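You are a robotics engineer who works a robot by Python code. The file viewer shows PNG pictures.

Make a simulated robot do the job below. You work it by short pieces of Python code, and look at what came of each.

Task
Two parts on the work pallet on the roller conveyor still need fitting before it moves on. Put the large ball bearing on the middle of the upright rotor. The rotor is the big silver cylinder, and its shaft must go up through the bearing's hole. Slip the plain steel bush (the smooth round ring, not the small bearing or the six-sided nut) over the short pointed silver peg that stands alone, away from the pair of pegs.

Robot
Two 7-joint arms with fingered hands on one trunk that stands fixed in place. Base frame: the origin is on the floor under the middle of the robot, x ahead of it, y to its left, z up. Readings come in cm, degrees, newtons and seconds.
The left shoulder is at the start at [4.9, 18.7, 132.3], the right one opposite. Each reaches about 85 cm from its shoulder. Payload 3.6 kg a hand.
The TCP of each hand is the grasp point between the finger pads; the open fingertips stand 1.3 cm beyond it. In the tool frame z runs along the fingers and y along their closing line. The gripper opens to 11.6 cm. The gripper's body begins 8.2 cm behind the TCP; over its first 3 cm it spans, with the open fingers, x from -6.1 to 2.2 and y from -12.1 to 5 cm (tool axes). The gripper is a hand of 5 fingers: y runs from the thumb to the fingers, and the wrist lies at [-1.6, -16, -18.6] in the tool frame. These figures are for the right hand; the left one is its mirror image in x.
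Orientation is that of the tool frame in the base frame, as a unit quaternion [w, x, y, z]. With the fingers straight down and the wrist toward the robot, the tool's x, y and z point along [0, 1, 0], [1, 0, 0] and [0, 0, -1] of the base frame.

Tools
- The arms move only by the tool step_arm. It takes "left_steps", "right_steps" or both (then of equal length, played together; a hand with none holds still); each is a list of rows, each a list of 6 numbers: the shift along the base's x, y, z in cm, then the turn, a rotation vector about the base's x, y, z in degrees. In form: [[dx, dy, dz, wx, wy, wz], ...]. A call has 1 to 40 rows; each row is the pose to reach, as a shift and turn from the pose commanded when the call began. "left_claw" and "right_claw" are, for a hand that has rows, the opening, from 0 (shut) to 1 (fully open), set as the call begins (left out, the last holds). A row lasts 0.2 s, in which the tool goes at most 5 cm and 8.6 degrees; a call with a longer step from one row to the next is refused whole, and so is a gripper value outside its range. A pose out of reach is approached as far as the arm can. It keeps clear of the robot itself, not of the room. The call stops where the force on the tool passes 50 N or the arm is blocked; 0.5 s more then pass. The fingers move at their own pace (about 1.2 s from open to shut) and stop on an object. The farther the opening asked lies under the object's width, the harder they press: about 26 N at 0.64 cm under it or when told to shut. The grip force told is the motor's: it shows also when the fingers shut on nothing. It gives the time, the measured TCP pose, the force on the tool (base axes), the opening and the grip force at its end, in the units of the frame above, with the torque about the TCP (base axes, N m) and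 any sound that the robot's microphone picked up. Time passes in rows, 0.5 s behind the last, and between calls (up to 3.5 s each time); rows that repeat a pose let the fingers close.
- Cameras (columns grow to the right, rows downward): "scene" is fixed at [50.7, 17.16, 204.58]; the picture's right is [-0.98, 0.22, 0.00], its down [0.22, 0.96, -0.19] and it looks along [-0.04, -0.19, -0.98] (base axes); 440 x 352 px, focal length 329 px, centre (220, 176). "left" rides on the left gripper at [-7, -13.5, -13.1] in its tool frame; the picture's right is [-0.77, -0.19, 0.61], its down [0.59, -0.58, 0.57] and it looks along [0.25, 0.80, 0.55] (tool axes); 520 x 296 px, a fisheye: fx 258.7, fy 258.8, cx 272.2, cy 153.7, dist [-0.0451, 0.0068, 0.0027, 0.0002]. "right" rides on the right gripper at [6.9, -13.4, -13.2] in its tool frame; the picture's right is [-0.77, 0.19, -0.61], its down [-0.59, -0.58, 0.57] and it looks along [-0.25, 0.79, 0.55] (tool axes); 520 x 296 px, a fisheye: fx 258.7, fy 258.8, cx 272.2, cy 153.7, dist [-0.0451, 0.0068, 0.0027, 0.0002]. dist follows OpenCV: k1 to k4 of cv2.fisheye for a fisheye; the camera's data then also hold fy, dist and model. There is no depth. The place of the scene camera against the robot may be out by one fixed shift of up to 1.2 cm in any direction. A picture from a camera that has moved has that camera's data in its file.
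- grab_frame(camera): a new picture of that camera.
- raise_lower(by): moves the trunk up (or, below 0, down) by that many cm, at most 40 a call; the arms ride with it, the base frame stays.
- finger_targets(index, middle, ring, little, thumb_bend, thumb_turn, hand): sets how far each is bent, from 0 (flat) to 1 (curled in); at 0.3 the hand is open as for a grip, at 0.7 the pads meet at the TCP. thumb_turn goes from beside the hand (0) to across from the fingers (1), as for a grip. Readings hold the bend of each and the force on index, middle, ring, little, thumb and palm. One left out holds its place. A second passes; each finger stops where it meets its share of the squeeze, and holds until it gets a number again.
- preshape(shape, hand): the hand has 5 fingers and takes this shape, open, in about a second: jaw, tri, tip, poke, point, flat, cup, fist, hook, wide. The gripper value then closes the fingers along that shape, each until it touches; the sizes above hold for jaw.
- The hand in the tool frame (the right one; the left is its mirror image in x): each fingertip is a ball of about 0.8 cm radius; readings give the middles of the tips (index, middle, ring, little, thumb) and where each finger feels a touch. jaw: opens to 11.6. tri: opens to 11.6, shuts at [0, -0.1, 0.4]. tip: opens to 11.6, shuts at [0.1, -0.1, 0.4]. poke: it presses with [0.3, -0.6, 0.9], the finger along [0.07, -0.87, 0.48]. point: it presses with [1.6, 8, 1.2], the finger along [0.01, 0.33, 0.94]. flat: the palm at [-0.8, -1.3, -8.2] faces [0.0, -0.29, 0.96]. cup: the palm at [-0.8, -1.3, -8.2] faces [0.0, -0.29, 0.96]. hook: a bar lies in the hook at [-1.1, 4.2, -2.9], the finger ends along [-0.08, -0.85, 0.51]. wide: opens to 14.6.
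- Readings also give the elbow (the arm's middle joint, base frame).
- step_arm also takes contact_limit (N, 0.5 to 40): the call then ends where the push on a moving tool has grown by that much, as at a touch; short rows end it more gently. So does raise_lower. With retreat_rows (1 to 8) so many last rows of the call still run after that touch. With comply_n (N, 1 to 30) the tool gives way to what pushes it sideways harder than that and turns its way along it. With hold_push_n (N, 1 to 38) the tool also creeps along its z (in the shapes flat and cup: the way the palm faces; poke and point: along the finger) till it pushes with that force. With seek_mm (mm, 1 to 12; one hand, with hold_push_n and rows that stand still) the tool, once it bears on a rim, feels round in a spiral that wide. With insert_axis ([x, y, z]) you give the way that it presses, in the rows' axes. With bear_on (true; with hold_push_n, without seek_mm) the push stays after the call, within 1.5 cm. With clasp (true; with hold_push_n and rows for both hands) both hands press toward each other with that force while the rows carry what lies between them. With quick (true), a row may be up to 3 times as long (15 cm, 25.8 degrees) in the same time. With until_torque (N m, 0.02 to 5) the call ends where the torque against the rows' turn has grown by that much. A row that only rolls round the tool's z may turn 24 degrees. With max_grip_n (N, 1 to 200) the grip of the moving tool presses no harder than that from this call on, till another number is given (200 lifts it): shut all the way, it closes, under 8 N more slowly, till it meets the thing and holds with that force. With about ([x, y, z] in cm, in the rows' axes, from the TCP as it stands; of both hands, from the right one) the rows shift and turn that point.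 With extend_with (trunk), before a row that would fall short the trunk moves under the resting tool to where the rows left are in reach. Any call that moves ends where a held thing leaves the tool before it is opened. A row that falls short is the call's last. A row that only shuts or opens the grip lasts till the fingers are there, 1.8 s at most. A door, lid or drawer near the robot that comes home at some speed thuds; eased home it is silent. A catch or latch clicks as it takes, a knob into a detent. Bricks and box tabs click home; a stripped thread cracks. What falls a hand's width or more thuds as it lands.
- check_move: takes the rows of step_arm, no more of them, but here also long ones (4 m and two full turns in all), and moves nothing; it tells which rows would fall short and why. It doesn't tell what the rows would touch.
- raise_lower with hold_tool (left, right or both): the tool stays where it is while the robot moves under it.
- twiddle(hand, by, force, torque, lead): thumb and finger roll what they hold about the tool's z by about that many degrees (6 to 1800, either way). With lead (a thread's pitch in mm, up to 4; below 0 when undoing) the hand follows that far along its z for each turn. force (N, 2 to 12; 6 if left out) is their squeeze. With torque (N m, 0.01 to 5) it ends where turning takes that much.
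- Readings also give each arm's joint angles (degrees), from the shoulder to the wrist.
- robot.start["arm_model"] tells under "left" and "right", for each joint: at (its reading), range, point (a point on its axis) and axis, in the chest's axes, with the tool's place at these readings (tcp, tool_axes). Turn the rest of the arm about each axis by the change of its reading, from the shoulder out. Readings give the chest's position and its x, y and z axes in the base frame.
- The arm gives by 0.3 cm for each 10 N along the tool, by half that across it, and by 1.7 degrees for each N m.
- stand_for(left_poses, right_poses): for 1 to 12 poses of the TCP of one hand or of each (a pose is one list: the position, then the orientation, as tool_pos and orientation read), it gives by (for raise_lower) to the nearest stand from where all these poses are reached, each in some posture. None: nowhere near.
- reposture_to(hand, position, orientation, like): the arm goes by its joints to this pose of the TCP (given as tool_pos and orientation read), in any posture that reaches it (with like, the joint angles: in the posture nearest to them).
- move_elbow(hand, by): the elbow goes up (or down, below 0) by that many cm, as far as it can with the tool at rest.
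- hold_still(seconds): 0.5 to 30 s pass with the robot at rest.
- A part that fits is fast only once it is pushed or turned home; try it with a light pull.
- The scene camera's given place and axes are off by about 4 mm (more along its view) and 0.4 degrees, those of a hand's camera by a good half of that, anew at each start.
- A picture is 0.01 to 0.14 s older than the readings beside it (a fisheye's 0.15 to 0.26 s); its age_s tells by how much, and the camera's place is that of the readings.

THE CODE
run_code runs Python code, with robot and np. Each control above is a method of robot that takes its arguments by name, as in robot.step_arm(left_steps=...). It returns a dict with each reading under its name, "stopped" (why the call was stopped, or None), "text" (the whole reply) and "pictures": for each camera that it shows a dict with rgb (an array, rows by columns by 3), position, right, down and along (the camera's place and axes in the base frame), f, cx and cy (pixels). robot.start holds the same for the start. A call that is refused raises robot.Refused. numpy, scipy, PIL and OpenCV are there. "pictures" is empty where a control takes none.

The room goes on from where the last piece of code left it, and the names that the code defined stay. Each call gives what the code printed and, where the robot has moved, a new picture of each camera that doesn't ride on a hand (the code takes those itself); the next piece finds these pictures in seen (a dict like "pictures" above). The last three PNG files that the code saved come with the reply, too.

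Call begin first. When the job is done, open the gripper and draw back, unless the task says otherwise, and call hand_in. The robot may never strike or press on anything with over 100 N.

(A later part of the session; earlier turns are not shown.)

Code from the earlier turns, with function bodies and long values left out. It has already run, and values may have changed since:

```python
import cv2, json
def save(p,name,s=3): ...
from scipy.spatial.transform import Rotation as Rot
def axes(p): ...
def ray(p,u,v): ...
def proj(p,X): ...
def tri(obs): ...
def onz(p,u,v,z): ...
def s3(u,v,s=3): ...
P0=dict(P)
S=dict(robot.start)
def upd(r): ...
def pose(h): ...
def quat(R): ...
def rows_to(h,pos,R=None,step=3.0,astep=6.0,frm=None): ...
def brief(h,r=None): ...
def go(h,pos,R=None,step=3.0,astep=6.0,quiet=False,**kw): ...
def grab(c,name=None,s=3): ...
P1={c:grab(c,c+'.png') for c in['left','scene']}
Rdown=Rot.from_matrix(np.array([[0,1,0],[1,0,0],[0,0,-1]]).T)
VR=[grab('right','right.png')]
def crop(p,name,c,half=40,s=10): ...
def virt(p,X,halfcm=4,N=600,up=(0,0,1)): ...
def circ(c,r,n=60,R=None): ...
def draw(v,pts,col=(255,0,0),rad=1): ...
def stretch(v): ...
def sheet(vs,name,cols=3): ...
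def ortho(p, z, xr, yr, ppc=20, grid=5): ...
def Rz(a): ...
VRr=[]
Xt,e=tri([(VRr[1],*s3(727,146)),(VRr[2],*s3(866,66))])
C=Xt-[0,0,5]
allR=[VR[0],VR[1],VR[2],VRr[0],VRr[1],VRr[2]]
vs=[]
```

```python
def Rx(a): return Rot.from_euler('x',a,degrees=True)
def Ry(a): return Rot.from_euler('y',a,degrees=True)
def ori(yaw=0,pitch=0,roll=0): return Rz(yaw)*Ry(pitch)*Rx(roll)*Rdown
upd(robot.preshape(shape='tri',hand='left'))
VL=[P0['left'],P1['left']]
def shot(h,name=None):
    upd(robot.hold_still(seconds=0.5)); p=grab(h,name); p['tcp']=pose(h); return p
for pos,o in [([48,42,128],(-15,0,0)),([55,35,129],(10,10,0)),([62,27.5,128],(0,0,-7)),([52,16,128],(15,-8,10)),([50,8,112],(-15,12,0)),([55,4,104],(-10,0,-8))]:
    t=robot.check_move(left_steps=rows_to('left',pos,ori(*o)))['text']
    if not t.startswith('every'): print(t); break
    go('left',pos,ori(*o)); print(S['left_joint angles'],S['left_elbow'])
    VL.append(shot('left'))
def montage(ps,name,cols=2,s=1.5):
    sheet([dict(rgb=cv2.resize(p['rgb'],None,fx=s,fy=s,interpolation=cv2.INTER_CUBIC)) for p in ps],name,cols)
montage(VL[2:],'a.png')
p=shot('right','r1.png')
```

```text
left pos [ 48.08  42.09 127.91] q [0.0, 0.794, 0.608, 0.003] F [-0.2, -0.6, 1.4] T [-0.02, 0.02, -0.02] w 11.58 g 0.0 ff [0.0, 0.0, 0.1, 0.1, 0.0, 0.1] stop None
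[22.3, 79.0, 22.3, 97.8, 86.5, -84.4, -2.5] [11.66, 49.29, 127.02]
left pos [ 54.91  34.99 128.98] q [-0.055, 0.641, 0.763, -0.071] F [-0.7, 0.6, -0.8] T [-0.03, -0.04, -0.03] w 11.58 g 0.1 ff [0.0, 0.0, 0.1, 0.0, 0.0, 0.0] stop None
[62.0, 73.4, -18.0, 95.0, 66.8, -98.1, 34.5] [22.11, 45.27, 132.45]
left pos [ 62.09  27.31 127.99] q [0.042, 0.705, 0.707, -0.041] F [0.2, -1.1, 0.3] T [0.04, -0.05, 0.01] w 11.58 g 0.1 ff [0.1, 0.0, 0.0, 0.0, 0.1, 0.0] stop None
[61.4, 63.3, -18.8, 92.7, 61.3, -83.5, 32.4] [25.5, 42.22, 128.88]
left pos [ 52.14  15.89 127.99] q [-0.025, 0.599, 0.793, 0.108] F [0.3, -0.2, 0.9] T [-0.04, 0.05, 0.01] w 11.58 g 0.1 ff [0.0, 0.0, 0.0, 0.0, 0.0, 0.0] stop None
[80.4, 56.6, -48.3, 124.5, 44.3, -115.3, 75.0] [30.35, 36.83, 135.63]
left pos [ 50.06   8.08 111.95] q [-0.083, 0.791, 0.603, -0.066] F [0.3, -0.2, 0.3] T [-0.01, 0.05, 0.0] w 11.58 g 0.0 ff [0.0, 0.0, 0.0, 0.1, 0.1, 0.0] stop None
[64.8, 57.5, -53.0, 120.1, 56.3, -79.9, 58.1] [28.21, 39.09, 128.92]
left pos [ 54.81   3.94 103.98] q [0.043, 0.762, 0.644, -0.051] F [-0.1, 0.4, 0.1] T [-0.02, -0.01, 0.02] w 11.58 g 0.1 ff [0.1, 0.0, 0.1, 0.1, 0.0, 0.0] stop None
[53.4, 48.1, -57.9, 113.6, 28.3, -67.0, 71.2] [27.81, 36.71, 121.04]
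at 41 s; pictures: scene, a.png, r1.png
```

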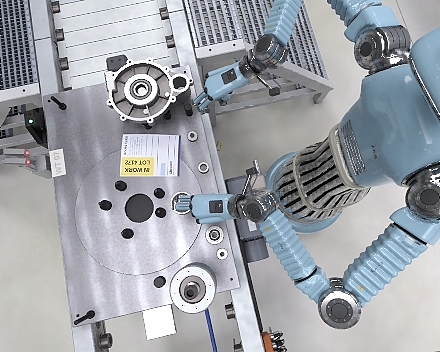

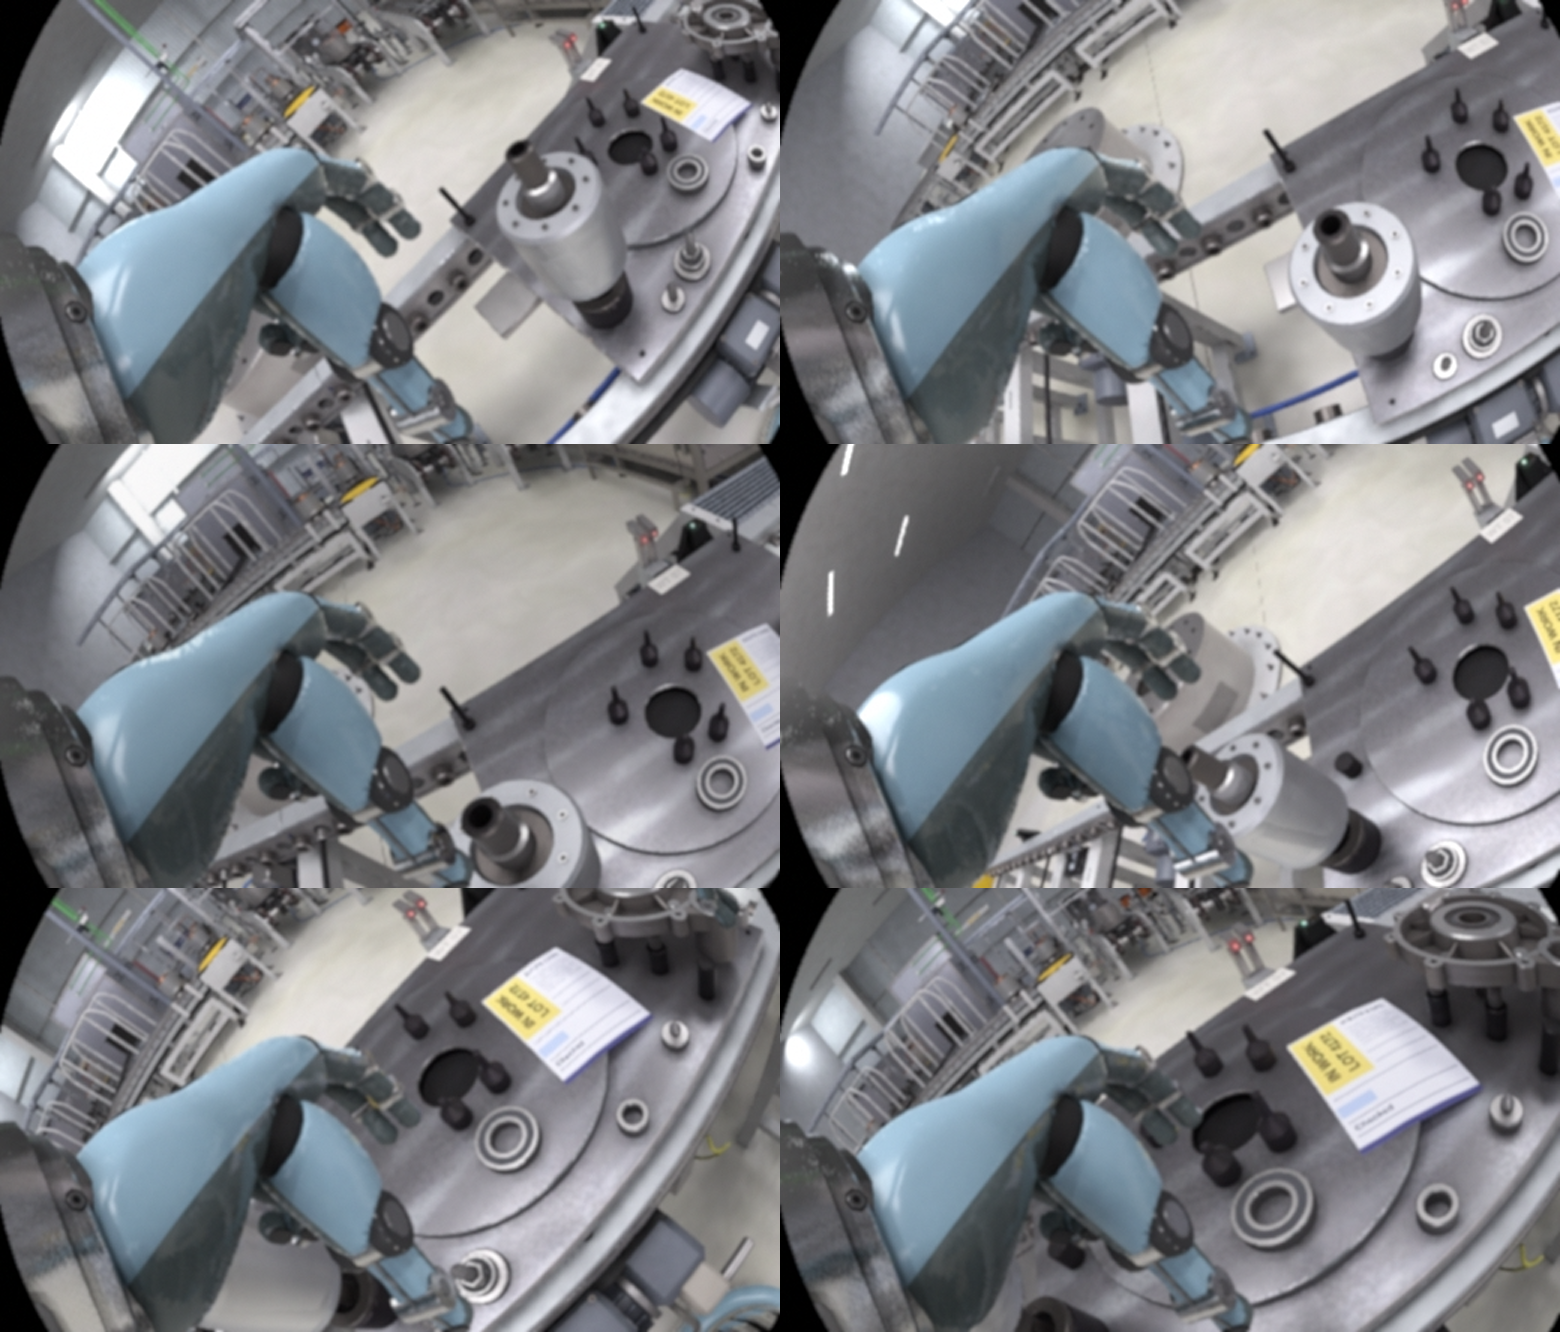

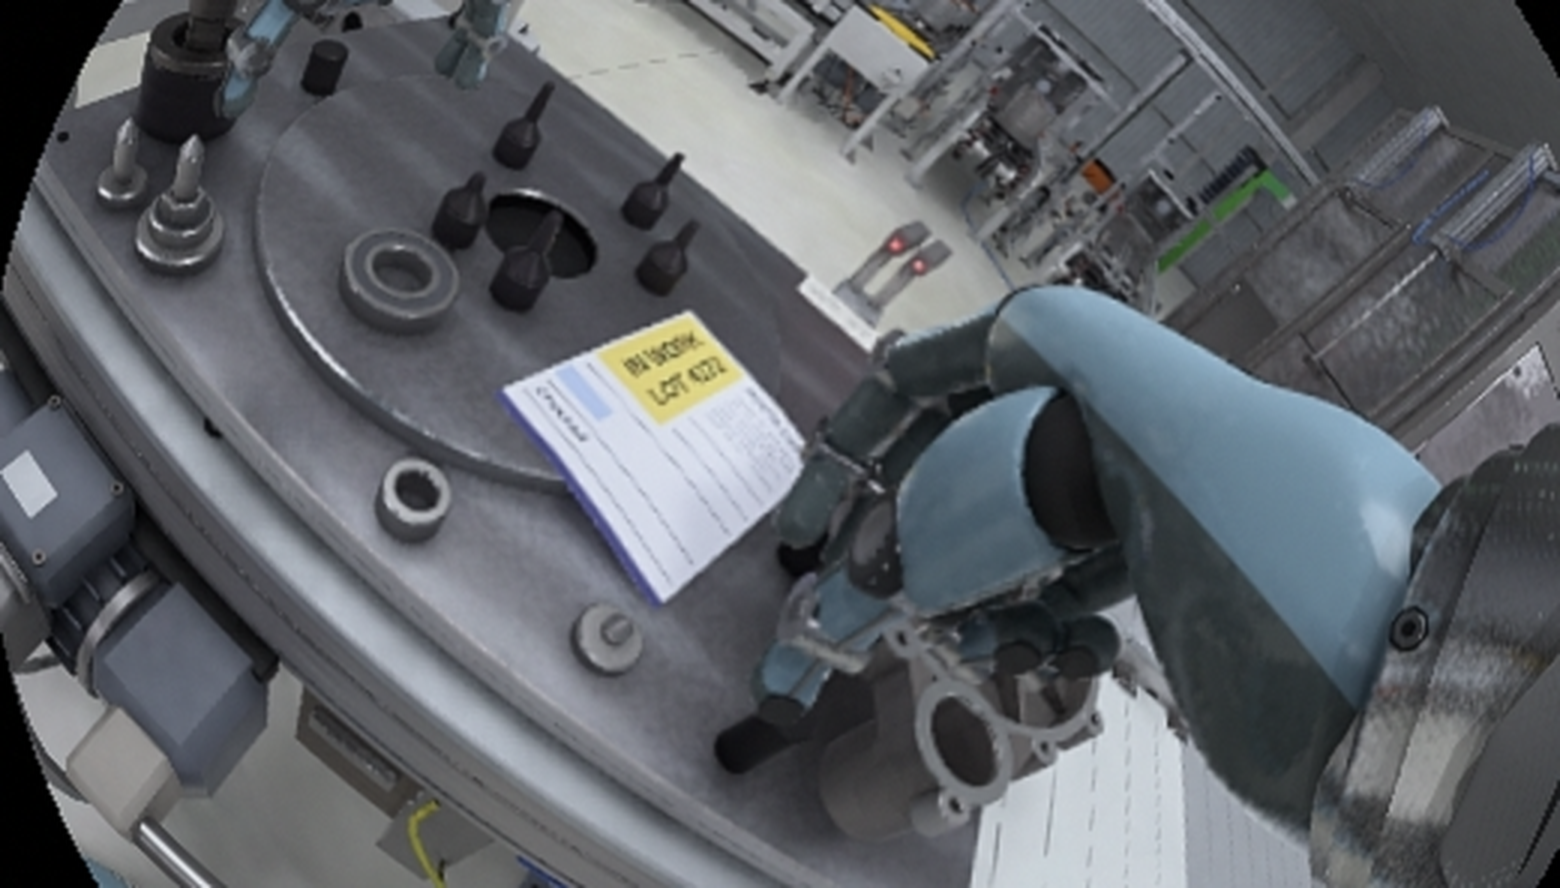

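```python
VR.append(p)
views=[('right',v) for v in [P0['right']]+VR+VRr]+[('left',v) for v in VL]
print(len(views))
def rays_cam(p,uv):
    uv=np.atleast_2d(uv); x=(uv[:,0]-p['cx'])/p['f']; y=(uv[:,1]-p['cy'])/p['fy']
    td=np.hypot(x,y)+1e-12; k=p['dist']; t=td.copy()
    for i in range(15): t=td/(1+k[0]*t**2+k[1]*t**4+k[2]*t**6+k[3]*t**8)
    return np.stack([x/td*np.sin(t),y/td*np.sin(t),np.cos(t)],1)
mR=np.full((296,520),255,np.uint8)
cv2.fillPoly(mR,[np.array([[235,296],[232,262],[245,215],[255,165],[275,120],[300,100],[345,88],[375,95],[430,125],[470,135],[520,135],[520,296]])],0)
yy,xx=np.mgrid[:296,:520]; mR[np.hypot(xx-272,yy-154)>262]=0
mL=np.full((296,520),255,np.uint8)
cv2.fillPoly(mL,[np.array([[0,145],[55,155],[110,130],[185,90],[245,100],[288,150],[272,180],[285,225],[322,275],[322,296],[0,296]])],0); mL[np.hypot(xx-272,yy-154)>262]=0
sift=cv2.SIFT_create(contrastThreshold=0.015)
F=[]
for h,v in views:
    g=cv2.cvtColor(v['rgb'],cv2.COLOR_RGB2GRAY)
    kp,de=cv2.SIFT_create(contrastThreshold=0.015,enable_precise_upscale=True).detectAndCompute(g,mR if h=='right' else mL)
    de=np.sqrt(de/de.sum(1,keepdims=True))
    F.append((np.array([k.pt for k in kp]),de,np.array([k.size for k in kp])))
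print([len(f[0]) for f in F])
M=[]
for i in range(len(views)):
    for j in range(i+1,len(views)):
        pi,pj=views[i][1],views[j][1]
        b=pj['position']-pi['position']; L=np.linalg.norm(b)
        if L<2: continue
        ci=rays_cam(pi,F[i][0]); cj=rays_cam(pj,F[j][0])
        di=ci@axes(pi).T; dj=cj@axes(pj).T
        D=2-2*F[i][1]@F[j][1].T
        a=D.argmin(1); s=np.sort(D,1); ok=(s[:,0]<0.55*s[:,1])&(D.argmin(0)[a]==np.arange(len(a)))&(F[i][2]<10)
        for k in np.where(ok)[0]:
            n=np.cross(b/L,di[k]); 
            if np.linalg.norm(n)<0.15: continue
            e=abs(n@dj[a[k]])/np.linalg.norm(n)
            if e<0.02+0.6/50: M.append((i,j,ci[k],cj[a[k]]))
print(len(M))
I=np.array([m[0] for m in M]);J=np.array([m[1] for m in M]);CI=np.array([m[2] for m in M]);CJ=np.array([m[3] for m in M])
isL=np.array([h=='left' for h,v in views])
print('RR',np.sum(~isL[I]&~isL[J]),'RL',np.sum(isL[I]!=isL[J]),'LL',np.sum(isL[I]&isL[J]))
from scipy.optimize import least_squares
A0=np.array([axes(v) for h,v in views]); O0=np.array([v['position'] for h,v in views]); nV=len(views)
def cams(x):
    m=x[:12].reshape(2,6)[isL.astype(int)]; pv=x[12:12+6*nV].reshape(nV,6)
    A=Rot.from_rotvec(pv[:,3:],degrees=True).as_matrix()@A0@Rot.from_rotvec(m[:,3:],degrees=True).as_matrix()
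    O=O0+np.einsum('nij,nj->ni',A0,m[:,:3])+pv[:,:3]
    return A,O
def epi(x):
    A,O=cams(x); di=np.einsum('nij,nj->ni',A[I],CI); dj=np.einsum('nij,nj->ni',A[J],CJ); b=O[J]-O[I]
    n1=np.cross(b,di); n2=np.cross(b,dj)
    return np.sum(n1*dj,1)/np.sqrt(np.sum(n1**2,1)+np.sum(n2**2,1))*259
def res(x):
    e=epi(x)/0.4; e=np.sign(e)*np.sqrt(2*np.log1p(e**2/2))*0.7
    return np.r_[e,(x[:12].reshape(2,6)/[.2,.2,.2,.25,.25,.25]).ravel(),(x[12:].reshape(nV,6)/[.06,.06,.06,.2,.2,.2]).ravel()]
x0=np.zeros(12+6*nV); print('before',np.median(abs(epi(x0))))
sol=least_squares(res,x0); print('after',np.median(abs(epi(sol.x))))
print(sol.x[:12].reshape(2,6)); print(np.sqrt(np.diag(np.linalg.inv(sol.jac.T@sol.jac)))[:12].reshape(2,6)); print(sol.x[12:].reshape(nV,6))
```

```text
17
[984, 947, 849, 941, 859, 857, 824, 886, 847, 828, 900, 951, 716, 806, 692, 944, 963]
5222
RR 1666 RL 1288 LL 2268
before 0.4332204767570247
after 0.2268697349800216
[[-0.19  0.18 -0.51  0.05 -0.08  0.13]
 [-0.2  -0.33  0.26 -0.31  0.1   0.04]]
[[0.11 0.1  0.11 0.11 0.11 0.1 ]
 [0.1  0.11 0.1  0.11 0.1  0.09]]
[[-0.04 -0.    0.    0.01 -0.03 -0.04]
 [-0.04 -0.01 -0.   -0.01  0.09  0.12]
 [-0.03  0.01 -0.03  0.07  0.02  0.09]
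 [-0.    0.03 -0.03  0.13 -0.04 -0.02]
 [ 0.05 -0.04  0.02  0.05 -0.09 -0.03]
 [ 0.06  0.    0.02  0.09 -0.07 -0.04]
 [-0.05  0.01  0.03 -0.15 -0.04 -0.04]
 [-0.03  0.01 -0.01 -0.07  0.05 -0.03]
 [ 0.03 -0.02  0.01 -0.04 -0.01 -0.01]
 [ 0.02 -0.03 -0.02 -0.04  0.06  0.04]
 [ 0.03  0.04  0.02 -0.19 -0.01 -0.03]
 [-0.03  0.   -0.01  0.06 -0.04  0.03]
 [ 0.03  0.01 -0.01  0.09  0.06  0.11]
 [-0.06 -0.02 -0.03 -0.    0.05  0.01]
 [ 0.01 -0.02  0.01  0.02  0.09 -0.02]
 [ 0.04 -0.02  0.04  0.02  0.03 -0.02]
 [ 0.01  0.03  0.    0.05 -0.05 -0.04]]
at 41 s; pictures: none, as the robot has not moved
```

```python
MNT={'right':sol.x[:6],'left':sol.x[6:12]}
def fix(p,h):
    A=axes(p); m=MNT[h]; q=dict(p); q['position']=p['position']+A@m[:3]
    A=A@Rot.from_rotvec(m[3:],degrees=True).as_matrix(); q['right'],q['down'],q['along']=A.T; return q
A,O=cams(sol.x); CV=[]
for (h,v),a,o in zip(views,A,O):
    q=dict(v); q['position']=o; q['right'],q['down'],q['along']=a.T; q['h']=h; CV.append(q)
# order: 0 P0right,1..5 VR,6..8 VRr,9 P0left,10 P1left,11..16
from scipy.ndimage import map_coordinates, gaussian_filter
def samp(p,X):
    if 'g' not in p: p['g']=cv2.cvtColor(p['rgb'],cv2.COLOR_RGB2GRAY).astype(float)
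    m=proj(p,X); return map_coordinates(p['g'],[m[:,1],m[:,0]],order=3,mode='nearest')
def ringcentre(p,c0,r0,r1,R=None):
    # centre by radial symmetry on the plane through c0
    t=np.linspace(0,2*np.pi,48,endpoint=False); rr=np.linspace(r0,r1,25)
    q=np.stack([np.outer(np.cos(t),rr).ravel(),np.outer(np.sin(t),rr).ravel(),np.zeros(48*25)],1)
    Rm=np.eye(3) if R is None else R.as_matrix()
    def f(d):
        g=samp(p,c0+(q+[d[0],d[1],0])@Rm.T).reshape(48,25); g=g-g.mean(1,keepdims=True); g/=np.linalg.norm(g,axis=1,keepdims=True)+1e-6
        return -np.linalg.norm(g.mean(0))
    best=min(((f((a,b)),a,b) for a in np.arange(-.6,.61,.15) for b in np.arange(-.6,.61,.15)))
    from scipy.optimize import minimize
    s=minimize(f,best[1:],method='Nelder-Mead',options=dict(xatol=.003,fatol=1e-4,initial_simplex=np.array(best[1:])+np.array([[0,0],[.08,0],[0,.08]])))
    return c0+Rm@[s.x[0],s.x[1],0],-s.fun
c0=np.array([62.5,1.0,89.8]); obs=[]
for i in [1,2,3,4,5,6,7,8,11,12,13,14,15,16]:
    c,sc=ringcentre(CV[i],c0,2.15,3.85); print(i,c,round(sc,2))
    if sc>0.75: obs.append((CV[i],*proj(CV[i],c)))
XB,e=tri(obs); print(XB,e)
vs=[]
for i in [1,2,6,7,8,12,14,15,16]:
    v=stretch(virt(CV[i],XB,6,500))
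    for z in (0,-1.8): draw(v,circ(XB+[0,0,z],4.0))
    draw(v,circ(XB,2.0)); vs.append(v)
sheet(vs,'a.png')
```

```text
1 [62.32  1.22 89.8 ] 0.98
2 [62.49  1.23 89.8 ] 0.9
3 [62.55  1.31 89.8 ] 0.78
4 [62.41  1.31 89.8 ] 0.92
5 [62.43  1.33 89.8 ] 0.93
6 [62.33  1.22 89.8 ] 0.97
7 [62.2   1.15 89.8 ] 0.99
8 [62.28  1.21 89.8 ] 0.96
11 [62.31  1.01 89.8 ] 0.95
12 [62.25  0.99 89.8 ] 0.99
13 [62.25  1.   89.8 ] 1.0
14 [62.26  1.08 89.8 ] 1.0
15 [62.28  1.12 89.8 ] 0.99
16 [62.35  1.09 89.8 ] 0.98
[62.16  1.15 90.03] [0.03, 0.03, 0.04, 0.01, 0.04, 0.04, 0.09, 0.14, 0.04, 0.05, 0.06, 0.05, 0.02, 0.06]
at 41 s; pictures: a.png
```

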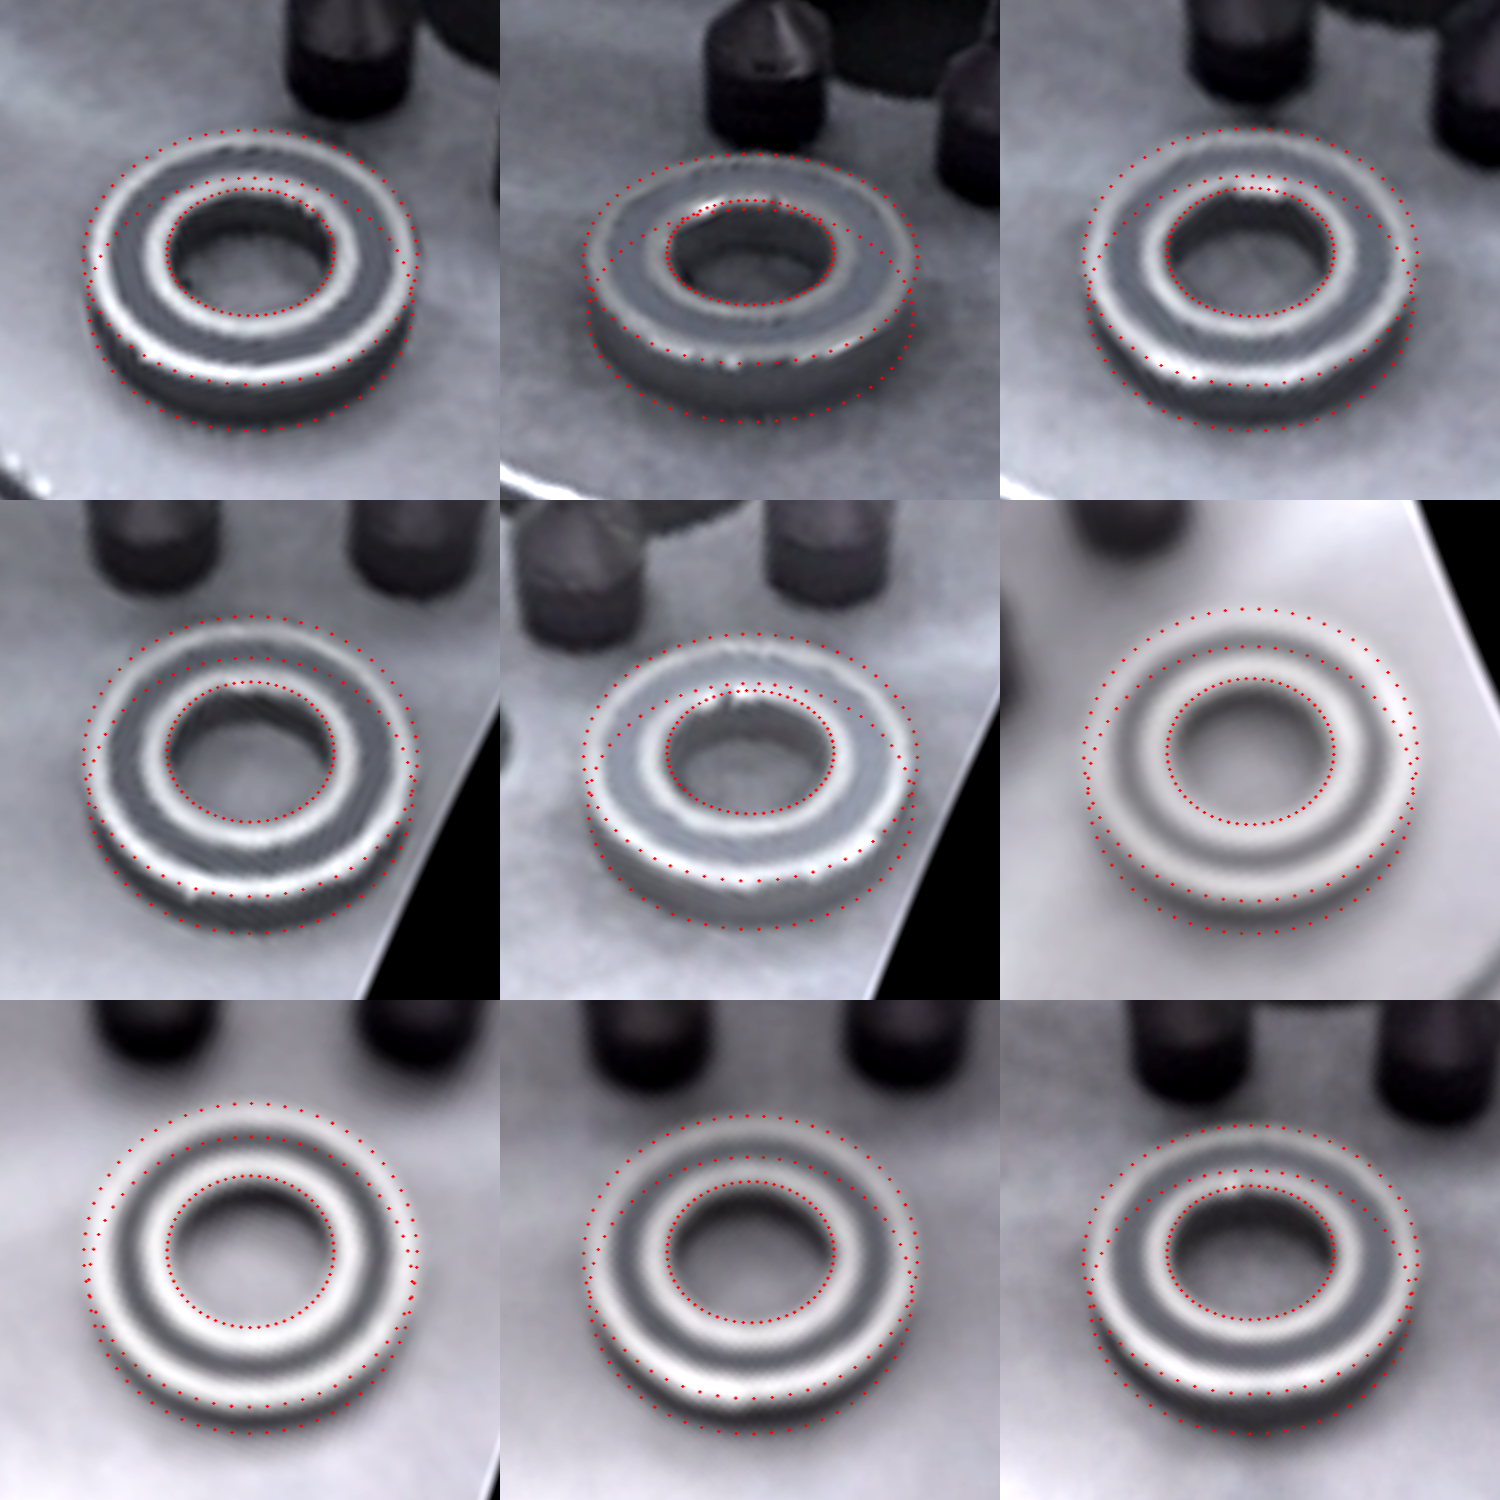

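```python
# rotor: bolt holes. initial guess then refine by dark-spot search
RV=[7,8,10,11,12,13,14]
Xt,e=tri([(CV[7],*s3(727,146)),(CV[8],*s3(866,66)),(CV[10],*s3(1230,400)),(CV[9],*s3(925,795))]); print(Xt,e)
def score(c,r,ph,idx):
    tot=0; t=np.radians(ph+45*np.arange(8)); P8=c+np.stack([r*np.cos(t),r*np.sin(t),0*t],1)
    for i in idx:
        a=samp(CV[i],P8); b=np.median([samp(CV[i],P8+np.stack([.7*np.cos(t+k),.7*np.sin(t+k),0*t],1)) for k in (0,1.57,3.14,4.71)],0)
        tot+=np.sum(np.clip((b-a)/(b+10),-.05,.5))
    return tot
best=max((score(np.array([Xt[0],Xt[1],z]),r,ph,[7,8,10,11,12]),z,r,ph) for z in np.arange(111,113.6,.25) for r in (4.4,4.6) for ph in range(0,45,3)); print(best)
from scipy.optimize import minimize
x=np.array([Xt[0],Xt[1],best[1],best[2],best[3]])
s=minimize(lambda x:-score(x[:3],x[3],x[4],RV),x,method='Nelder-Mead',options=dict(initial_simplex=np.vstack([x,x+np.diag([.1,.1,.1,.1,1.5])]))); print(s.x,s.fun)
XR=s.x[:3].copy()
def sil(p,c,r,z0,z1,n=12):
    d=np.array(c[:2])-p['position'][:2]; L=np.linalg.norm(d); d/=L; t=np.array([-d[1],d[0]]); out=[]
    for sg in(1,-1):
        q=np.array(c[:2])+sg*t*r*np.sqrt(1-(r/L)**2)-d*r*r/L
        out+=[[*q,z] for z in np.linspace(z0,z1,n)]
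    return np.array(out)
vs=[]
for i in [7,8,11,12,13,14]:
    v=stretch(virt(CV[i],XR+[0,0,3],7,620))
    draw(v,circ(XR,3.4)); draw(v,circ(XR,5.7)); draw(v,circ(XR+[0,0,7.5],1.5,30)); draw(v,circ(XR+[0,0,2.0],1.95,30),(0,255,0))
    draw(v,sil(v,XR,1.5,XR[2]+3,XR[2]+7.3)); draw(v,sil(v,XR,1.95,XR[2],XR[2]+2,6),(0,255,0)); vs.append(v)
sheet(vs,'a.png',2)
```

```text
[ 61.58  27.18 119.67] [0.08, 0.35, 0.16, 0.25]
(np.float64(9.734333781524175), np.float64(113.5), 4.6, 0)
[ 61.67  27.34 113.41   4.68   0.12] -16.080925225268
at 41 s; pictures: a.png
```

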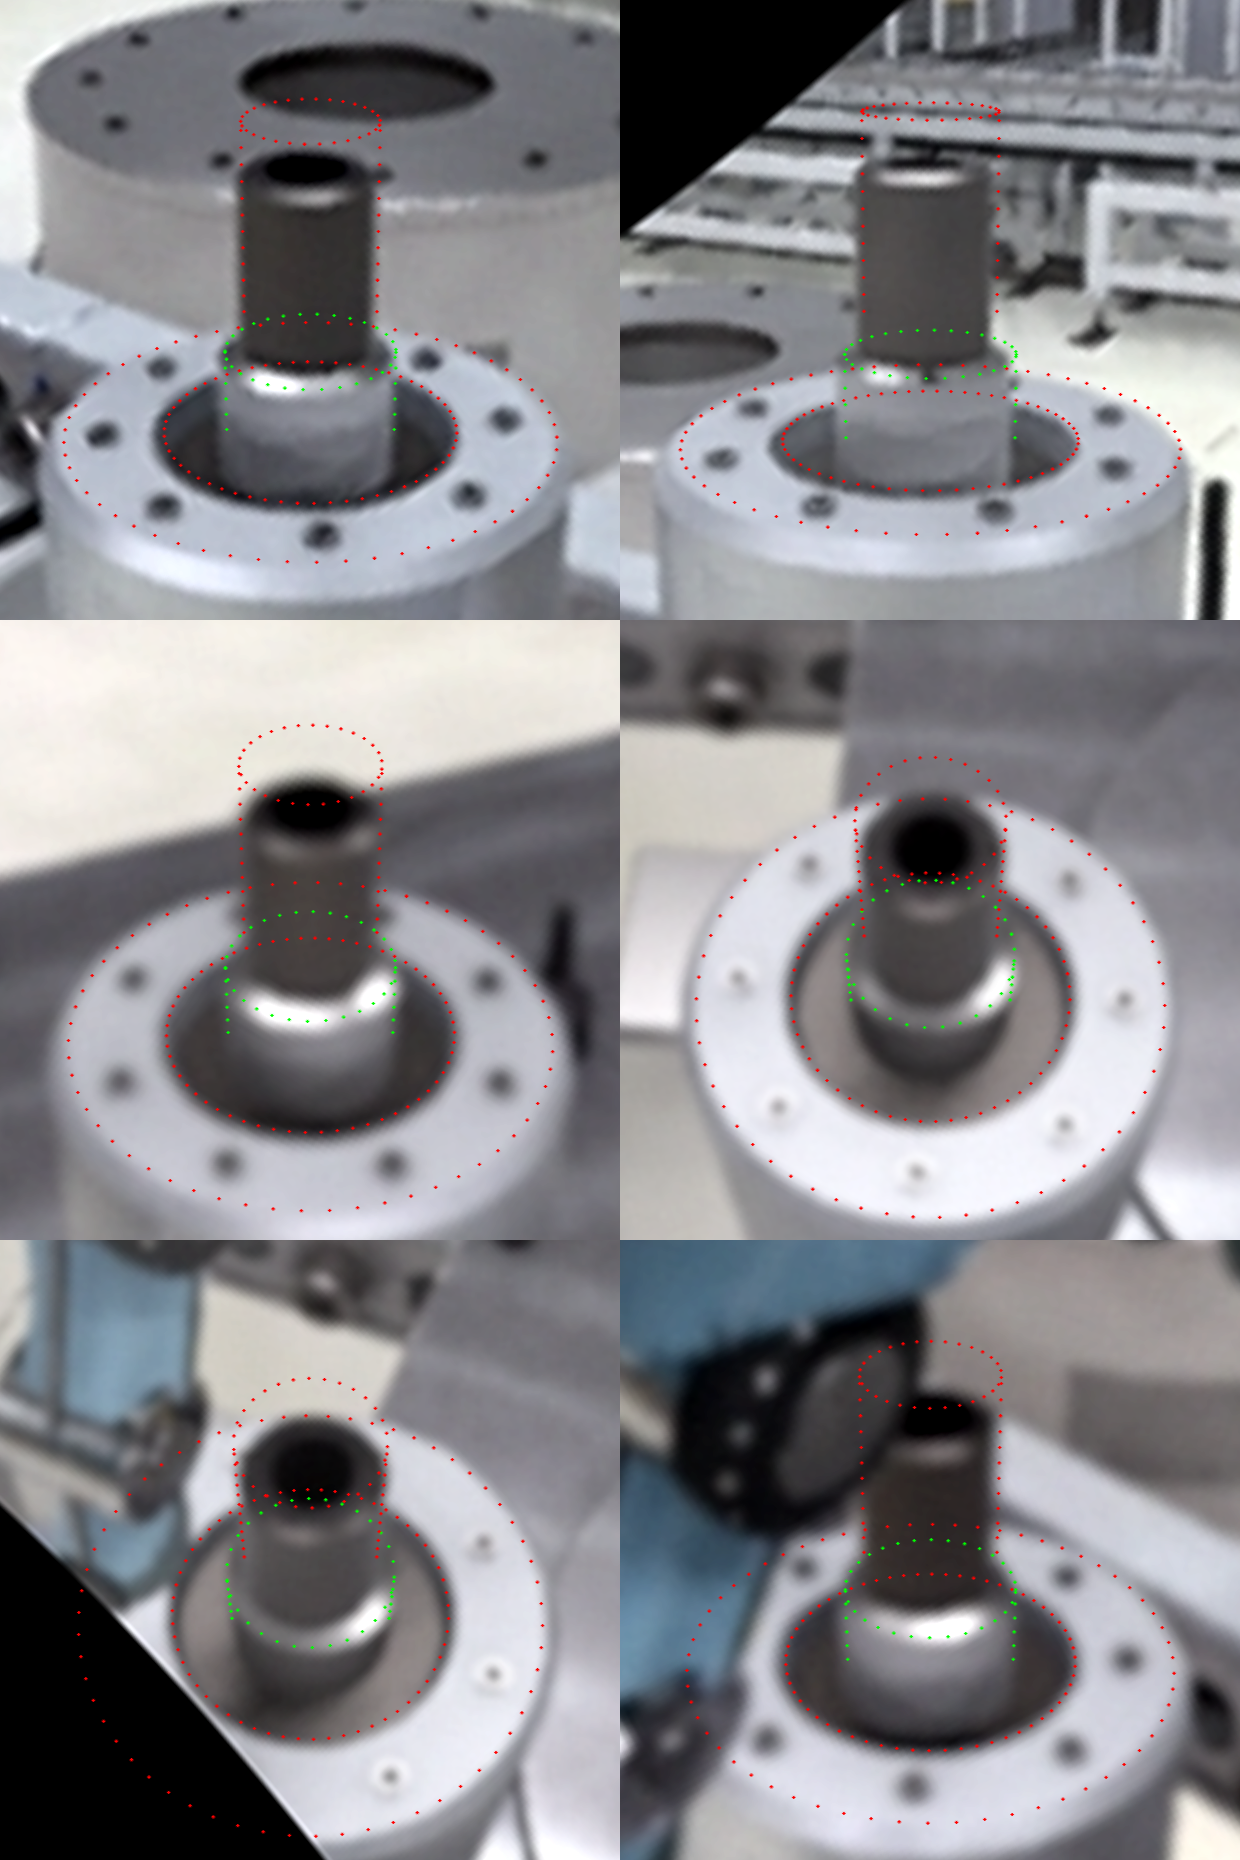

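```python
pin1=tri([(CV[1],*s3(376,274)),(CV[2],*s3(572,182)),(CV[3],*s3(514,84))])[0]; pin2=tri([(CV[1],*s3(457,320)),(CV[2],*s3(681,231)),(CV[3],*s3(607,116))])[0]; print(pin1,pin2)
RG=ori(-7,0,-6)
def cshot(h,name=None):
    p=shot(h,name); q=fix(p,h); q['h']=h; return q
def tips(h):
    p,R=pose(h); return p+R.apply(np.array(S[h+'_fingertips']))
go('left',[XB[0],XB[1],100],RG,left_claw=0.83)
go('left',[XB[0],XB[1],94],RG,step=1.5,contact_limit=5)
pl=cshot('left','l.png'); pr=cshot('right'); print(S['left_fingertips']); print(tips('left')); brief('left')
vs=[]
for p in (pl,pr):
    v=stretch(virt(p,XB+[1,0,3],11,750)); draw(v,circ(XB,3.97)); draw(v,tips('left'),(0,255,0),3); vs.append(v)
sheet(vs,'a.png',2)
```

```text
[70.52  3.09 93.09] [69.42 -3.83 95.36]
left pos [62.23  1.24 99.96] q [0.034, 0.749, 0.66, -0.039] F [0.4, 0.3, 0.4] T [-0.02, -0.05, 0.01] w 9.64 g 0.0 ff [0.0, 0.1, 0.0, 0.1, 0.1, 0.0] stop None
left pos [62.05  1.11 94.11] q [0.034, 0.749, 0.66, -0.039] F [0.2, -0.1, 0.7] T [-0.01, 0.03, -0.01] w 9.59 g 0.1 ff [0.0, 0.0, 0.0, 0.1, 0.2, 0.1] stop None
[[-0.96, 5.52, 0.56], [1.02, 5.66, 0.4], [2.48, -2.5, -5.14], [3.6, -2.9, -6.05], [0.07, -5.67, 0.44]]
[[67.43 -0.61 93.63]
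 [67.82  1.34 93.58]
 [59.98  4.38 98.95]
 [59.74  5.63 99.74]
 [56.46  1.83 93.65]]
left pos [62.08  1.09 94.09] q [0.034, 0.749, 0.66, -0.039] F [0.5, 0.1, -0.7] T [-0.02, -0.01, -0.01] w 9.59 g 0.1 ff [0.1, 0.0, 0.0, 0.1, 0.0, 0.0] stop None
at 47 s; pictures: scene, l.png, a.png
```

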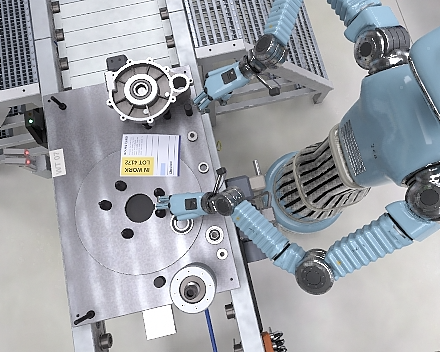

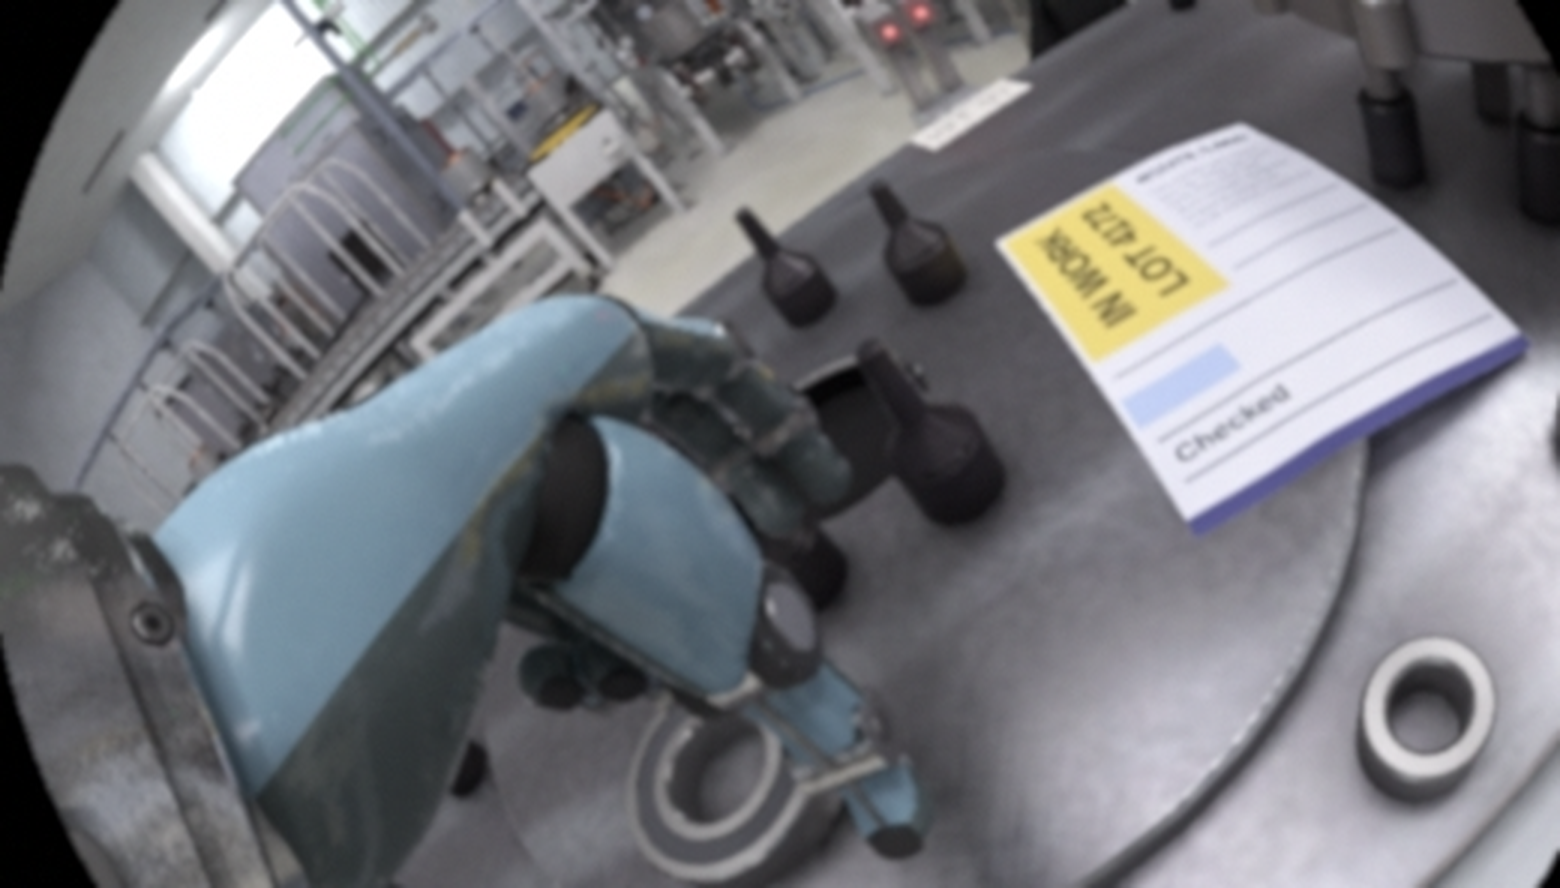

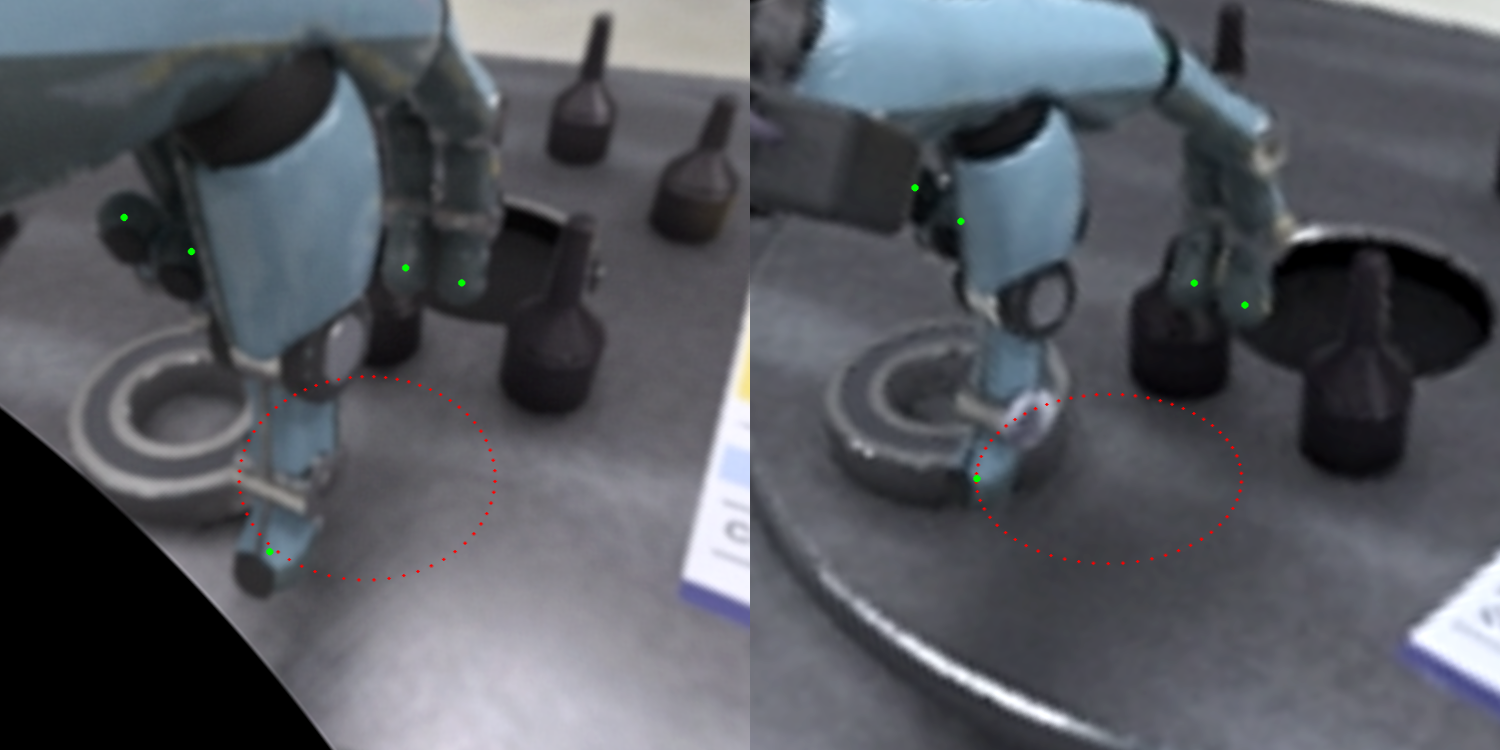

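```python
print(S['text'])
go('left',[56,8,104],ori(-7,0,-6))
pl=cshot('left','l.png'); pr=cshot('right','r.png')
s1=grab('scene'); upd(robot.hold_still(seconds=3)); s2=grab('scene')
def diff(a,b): return np.clip(np.abs(cv2.GaussianBlur(a['rgb'].astype(float),(0,0),0.8)-cv2.GaussianBlur(b['rgb'].astype(float),(0,0),0.8))*4,0,255).astype(np.uint8)
montage([P1['scene'],s2,dict(rgb=diff(P1['scene'],s2)),dict(rgb=diff(s1,s2))],'a.png',2,2)
```

```text
time_s: 46.7
left_tool_pos: [62.08, 1.09, 94.09]
left_orientation: [0.034, 0.749, 0.66, -0.039]
left_force: [0.5, 0.1, -0.7]
left_mean force: [-0.27, -0.1, 0.08]
left_ft_torque: [-0.02, -0.01, -0.01]
left_gripper_width: 9.59
left_grasp_force: 0.1
left_shape: tri
left_bend: [0.37, 0.37, 0.95, 0.96, 0.38, 0.98]
left_finger forces: [0.1, 0.0, 0.0, 0.1, 0.0, 0.0]
left_fingertips: [[-0.96, 5.52, 0.56], [1.02, 5.66, 0.4], [2.48, -2.5, -5.14], [3.6, -2.9, -6.05], [0.07, -5.67, 0.44]]
left_joint angles: [53.2, 32.2, -62.9, 84.5, 19.5, -54.2, 69.2]
left_elbow: [29.54, 29.61, 116.72]
right_tool_pos: [44.11, -23.96, 107.99]
right_orientation: [-0.002, 0.675, 0.737, -0.001]
right_force: [0.5, -0.2, -0.4]
right_mean force: [0.12, -0.01, -0.17]
right_ft_torque: [0.0, 0.0, 0.0]
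right_gripper_width: 3.99
right_grasp_force: 0.1
right_shape: tri
right_bend: [0.57, 0.57, 0.95, 0.96, 0.56, 1.0]
right_finger forces: [0.0, 0.1, 0.0, 0.0, 0.0, 0.0]
right_fingertips: [[0.82, 2.72, 0.41], [-0.97, 2.6, 0.39], [-2.59, -2.74, -5.14], [-3.68, -2.89, -6.02], [-0.02, -2.82, 0.46]]
right_joint angles: [22.5, 86.3, -30.9, 139.3, 36.8, -59.4, 67.0]
right_elbow: [10.42, -49.67, 129.85]
trunk travel left (down, up): [-50.9, 25.3]
chest position: [0.8, 0.05, 131.69]
chest axes: [[0.9996, 0.0, -0.0273], [0.0, 1.0, 0.0002], [0.0273, -0.0002, 0.9996]]
left pos [ 56.17   7.8  104.01] q [0.039, 0.746, 0.663, -0.041] F [0.3, 0.8, 0.7] T [0.01, 0.04, -0.05] w 9.59 g 0.2 ff [0.1, 0.0, 0.0, 0.0, 0.0, 0.0] stop None
at 52 s; pictures: scene, l.png, r.png, a.png
```

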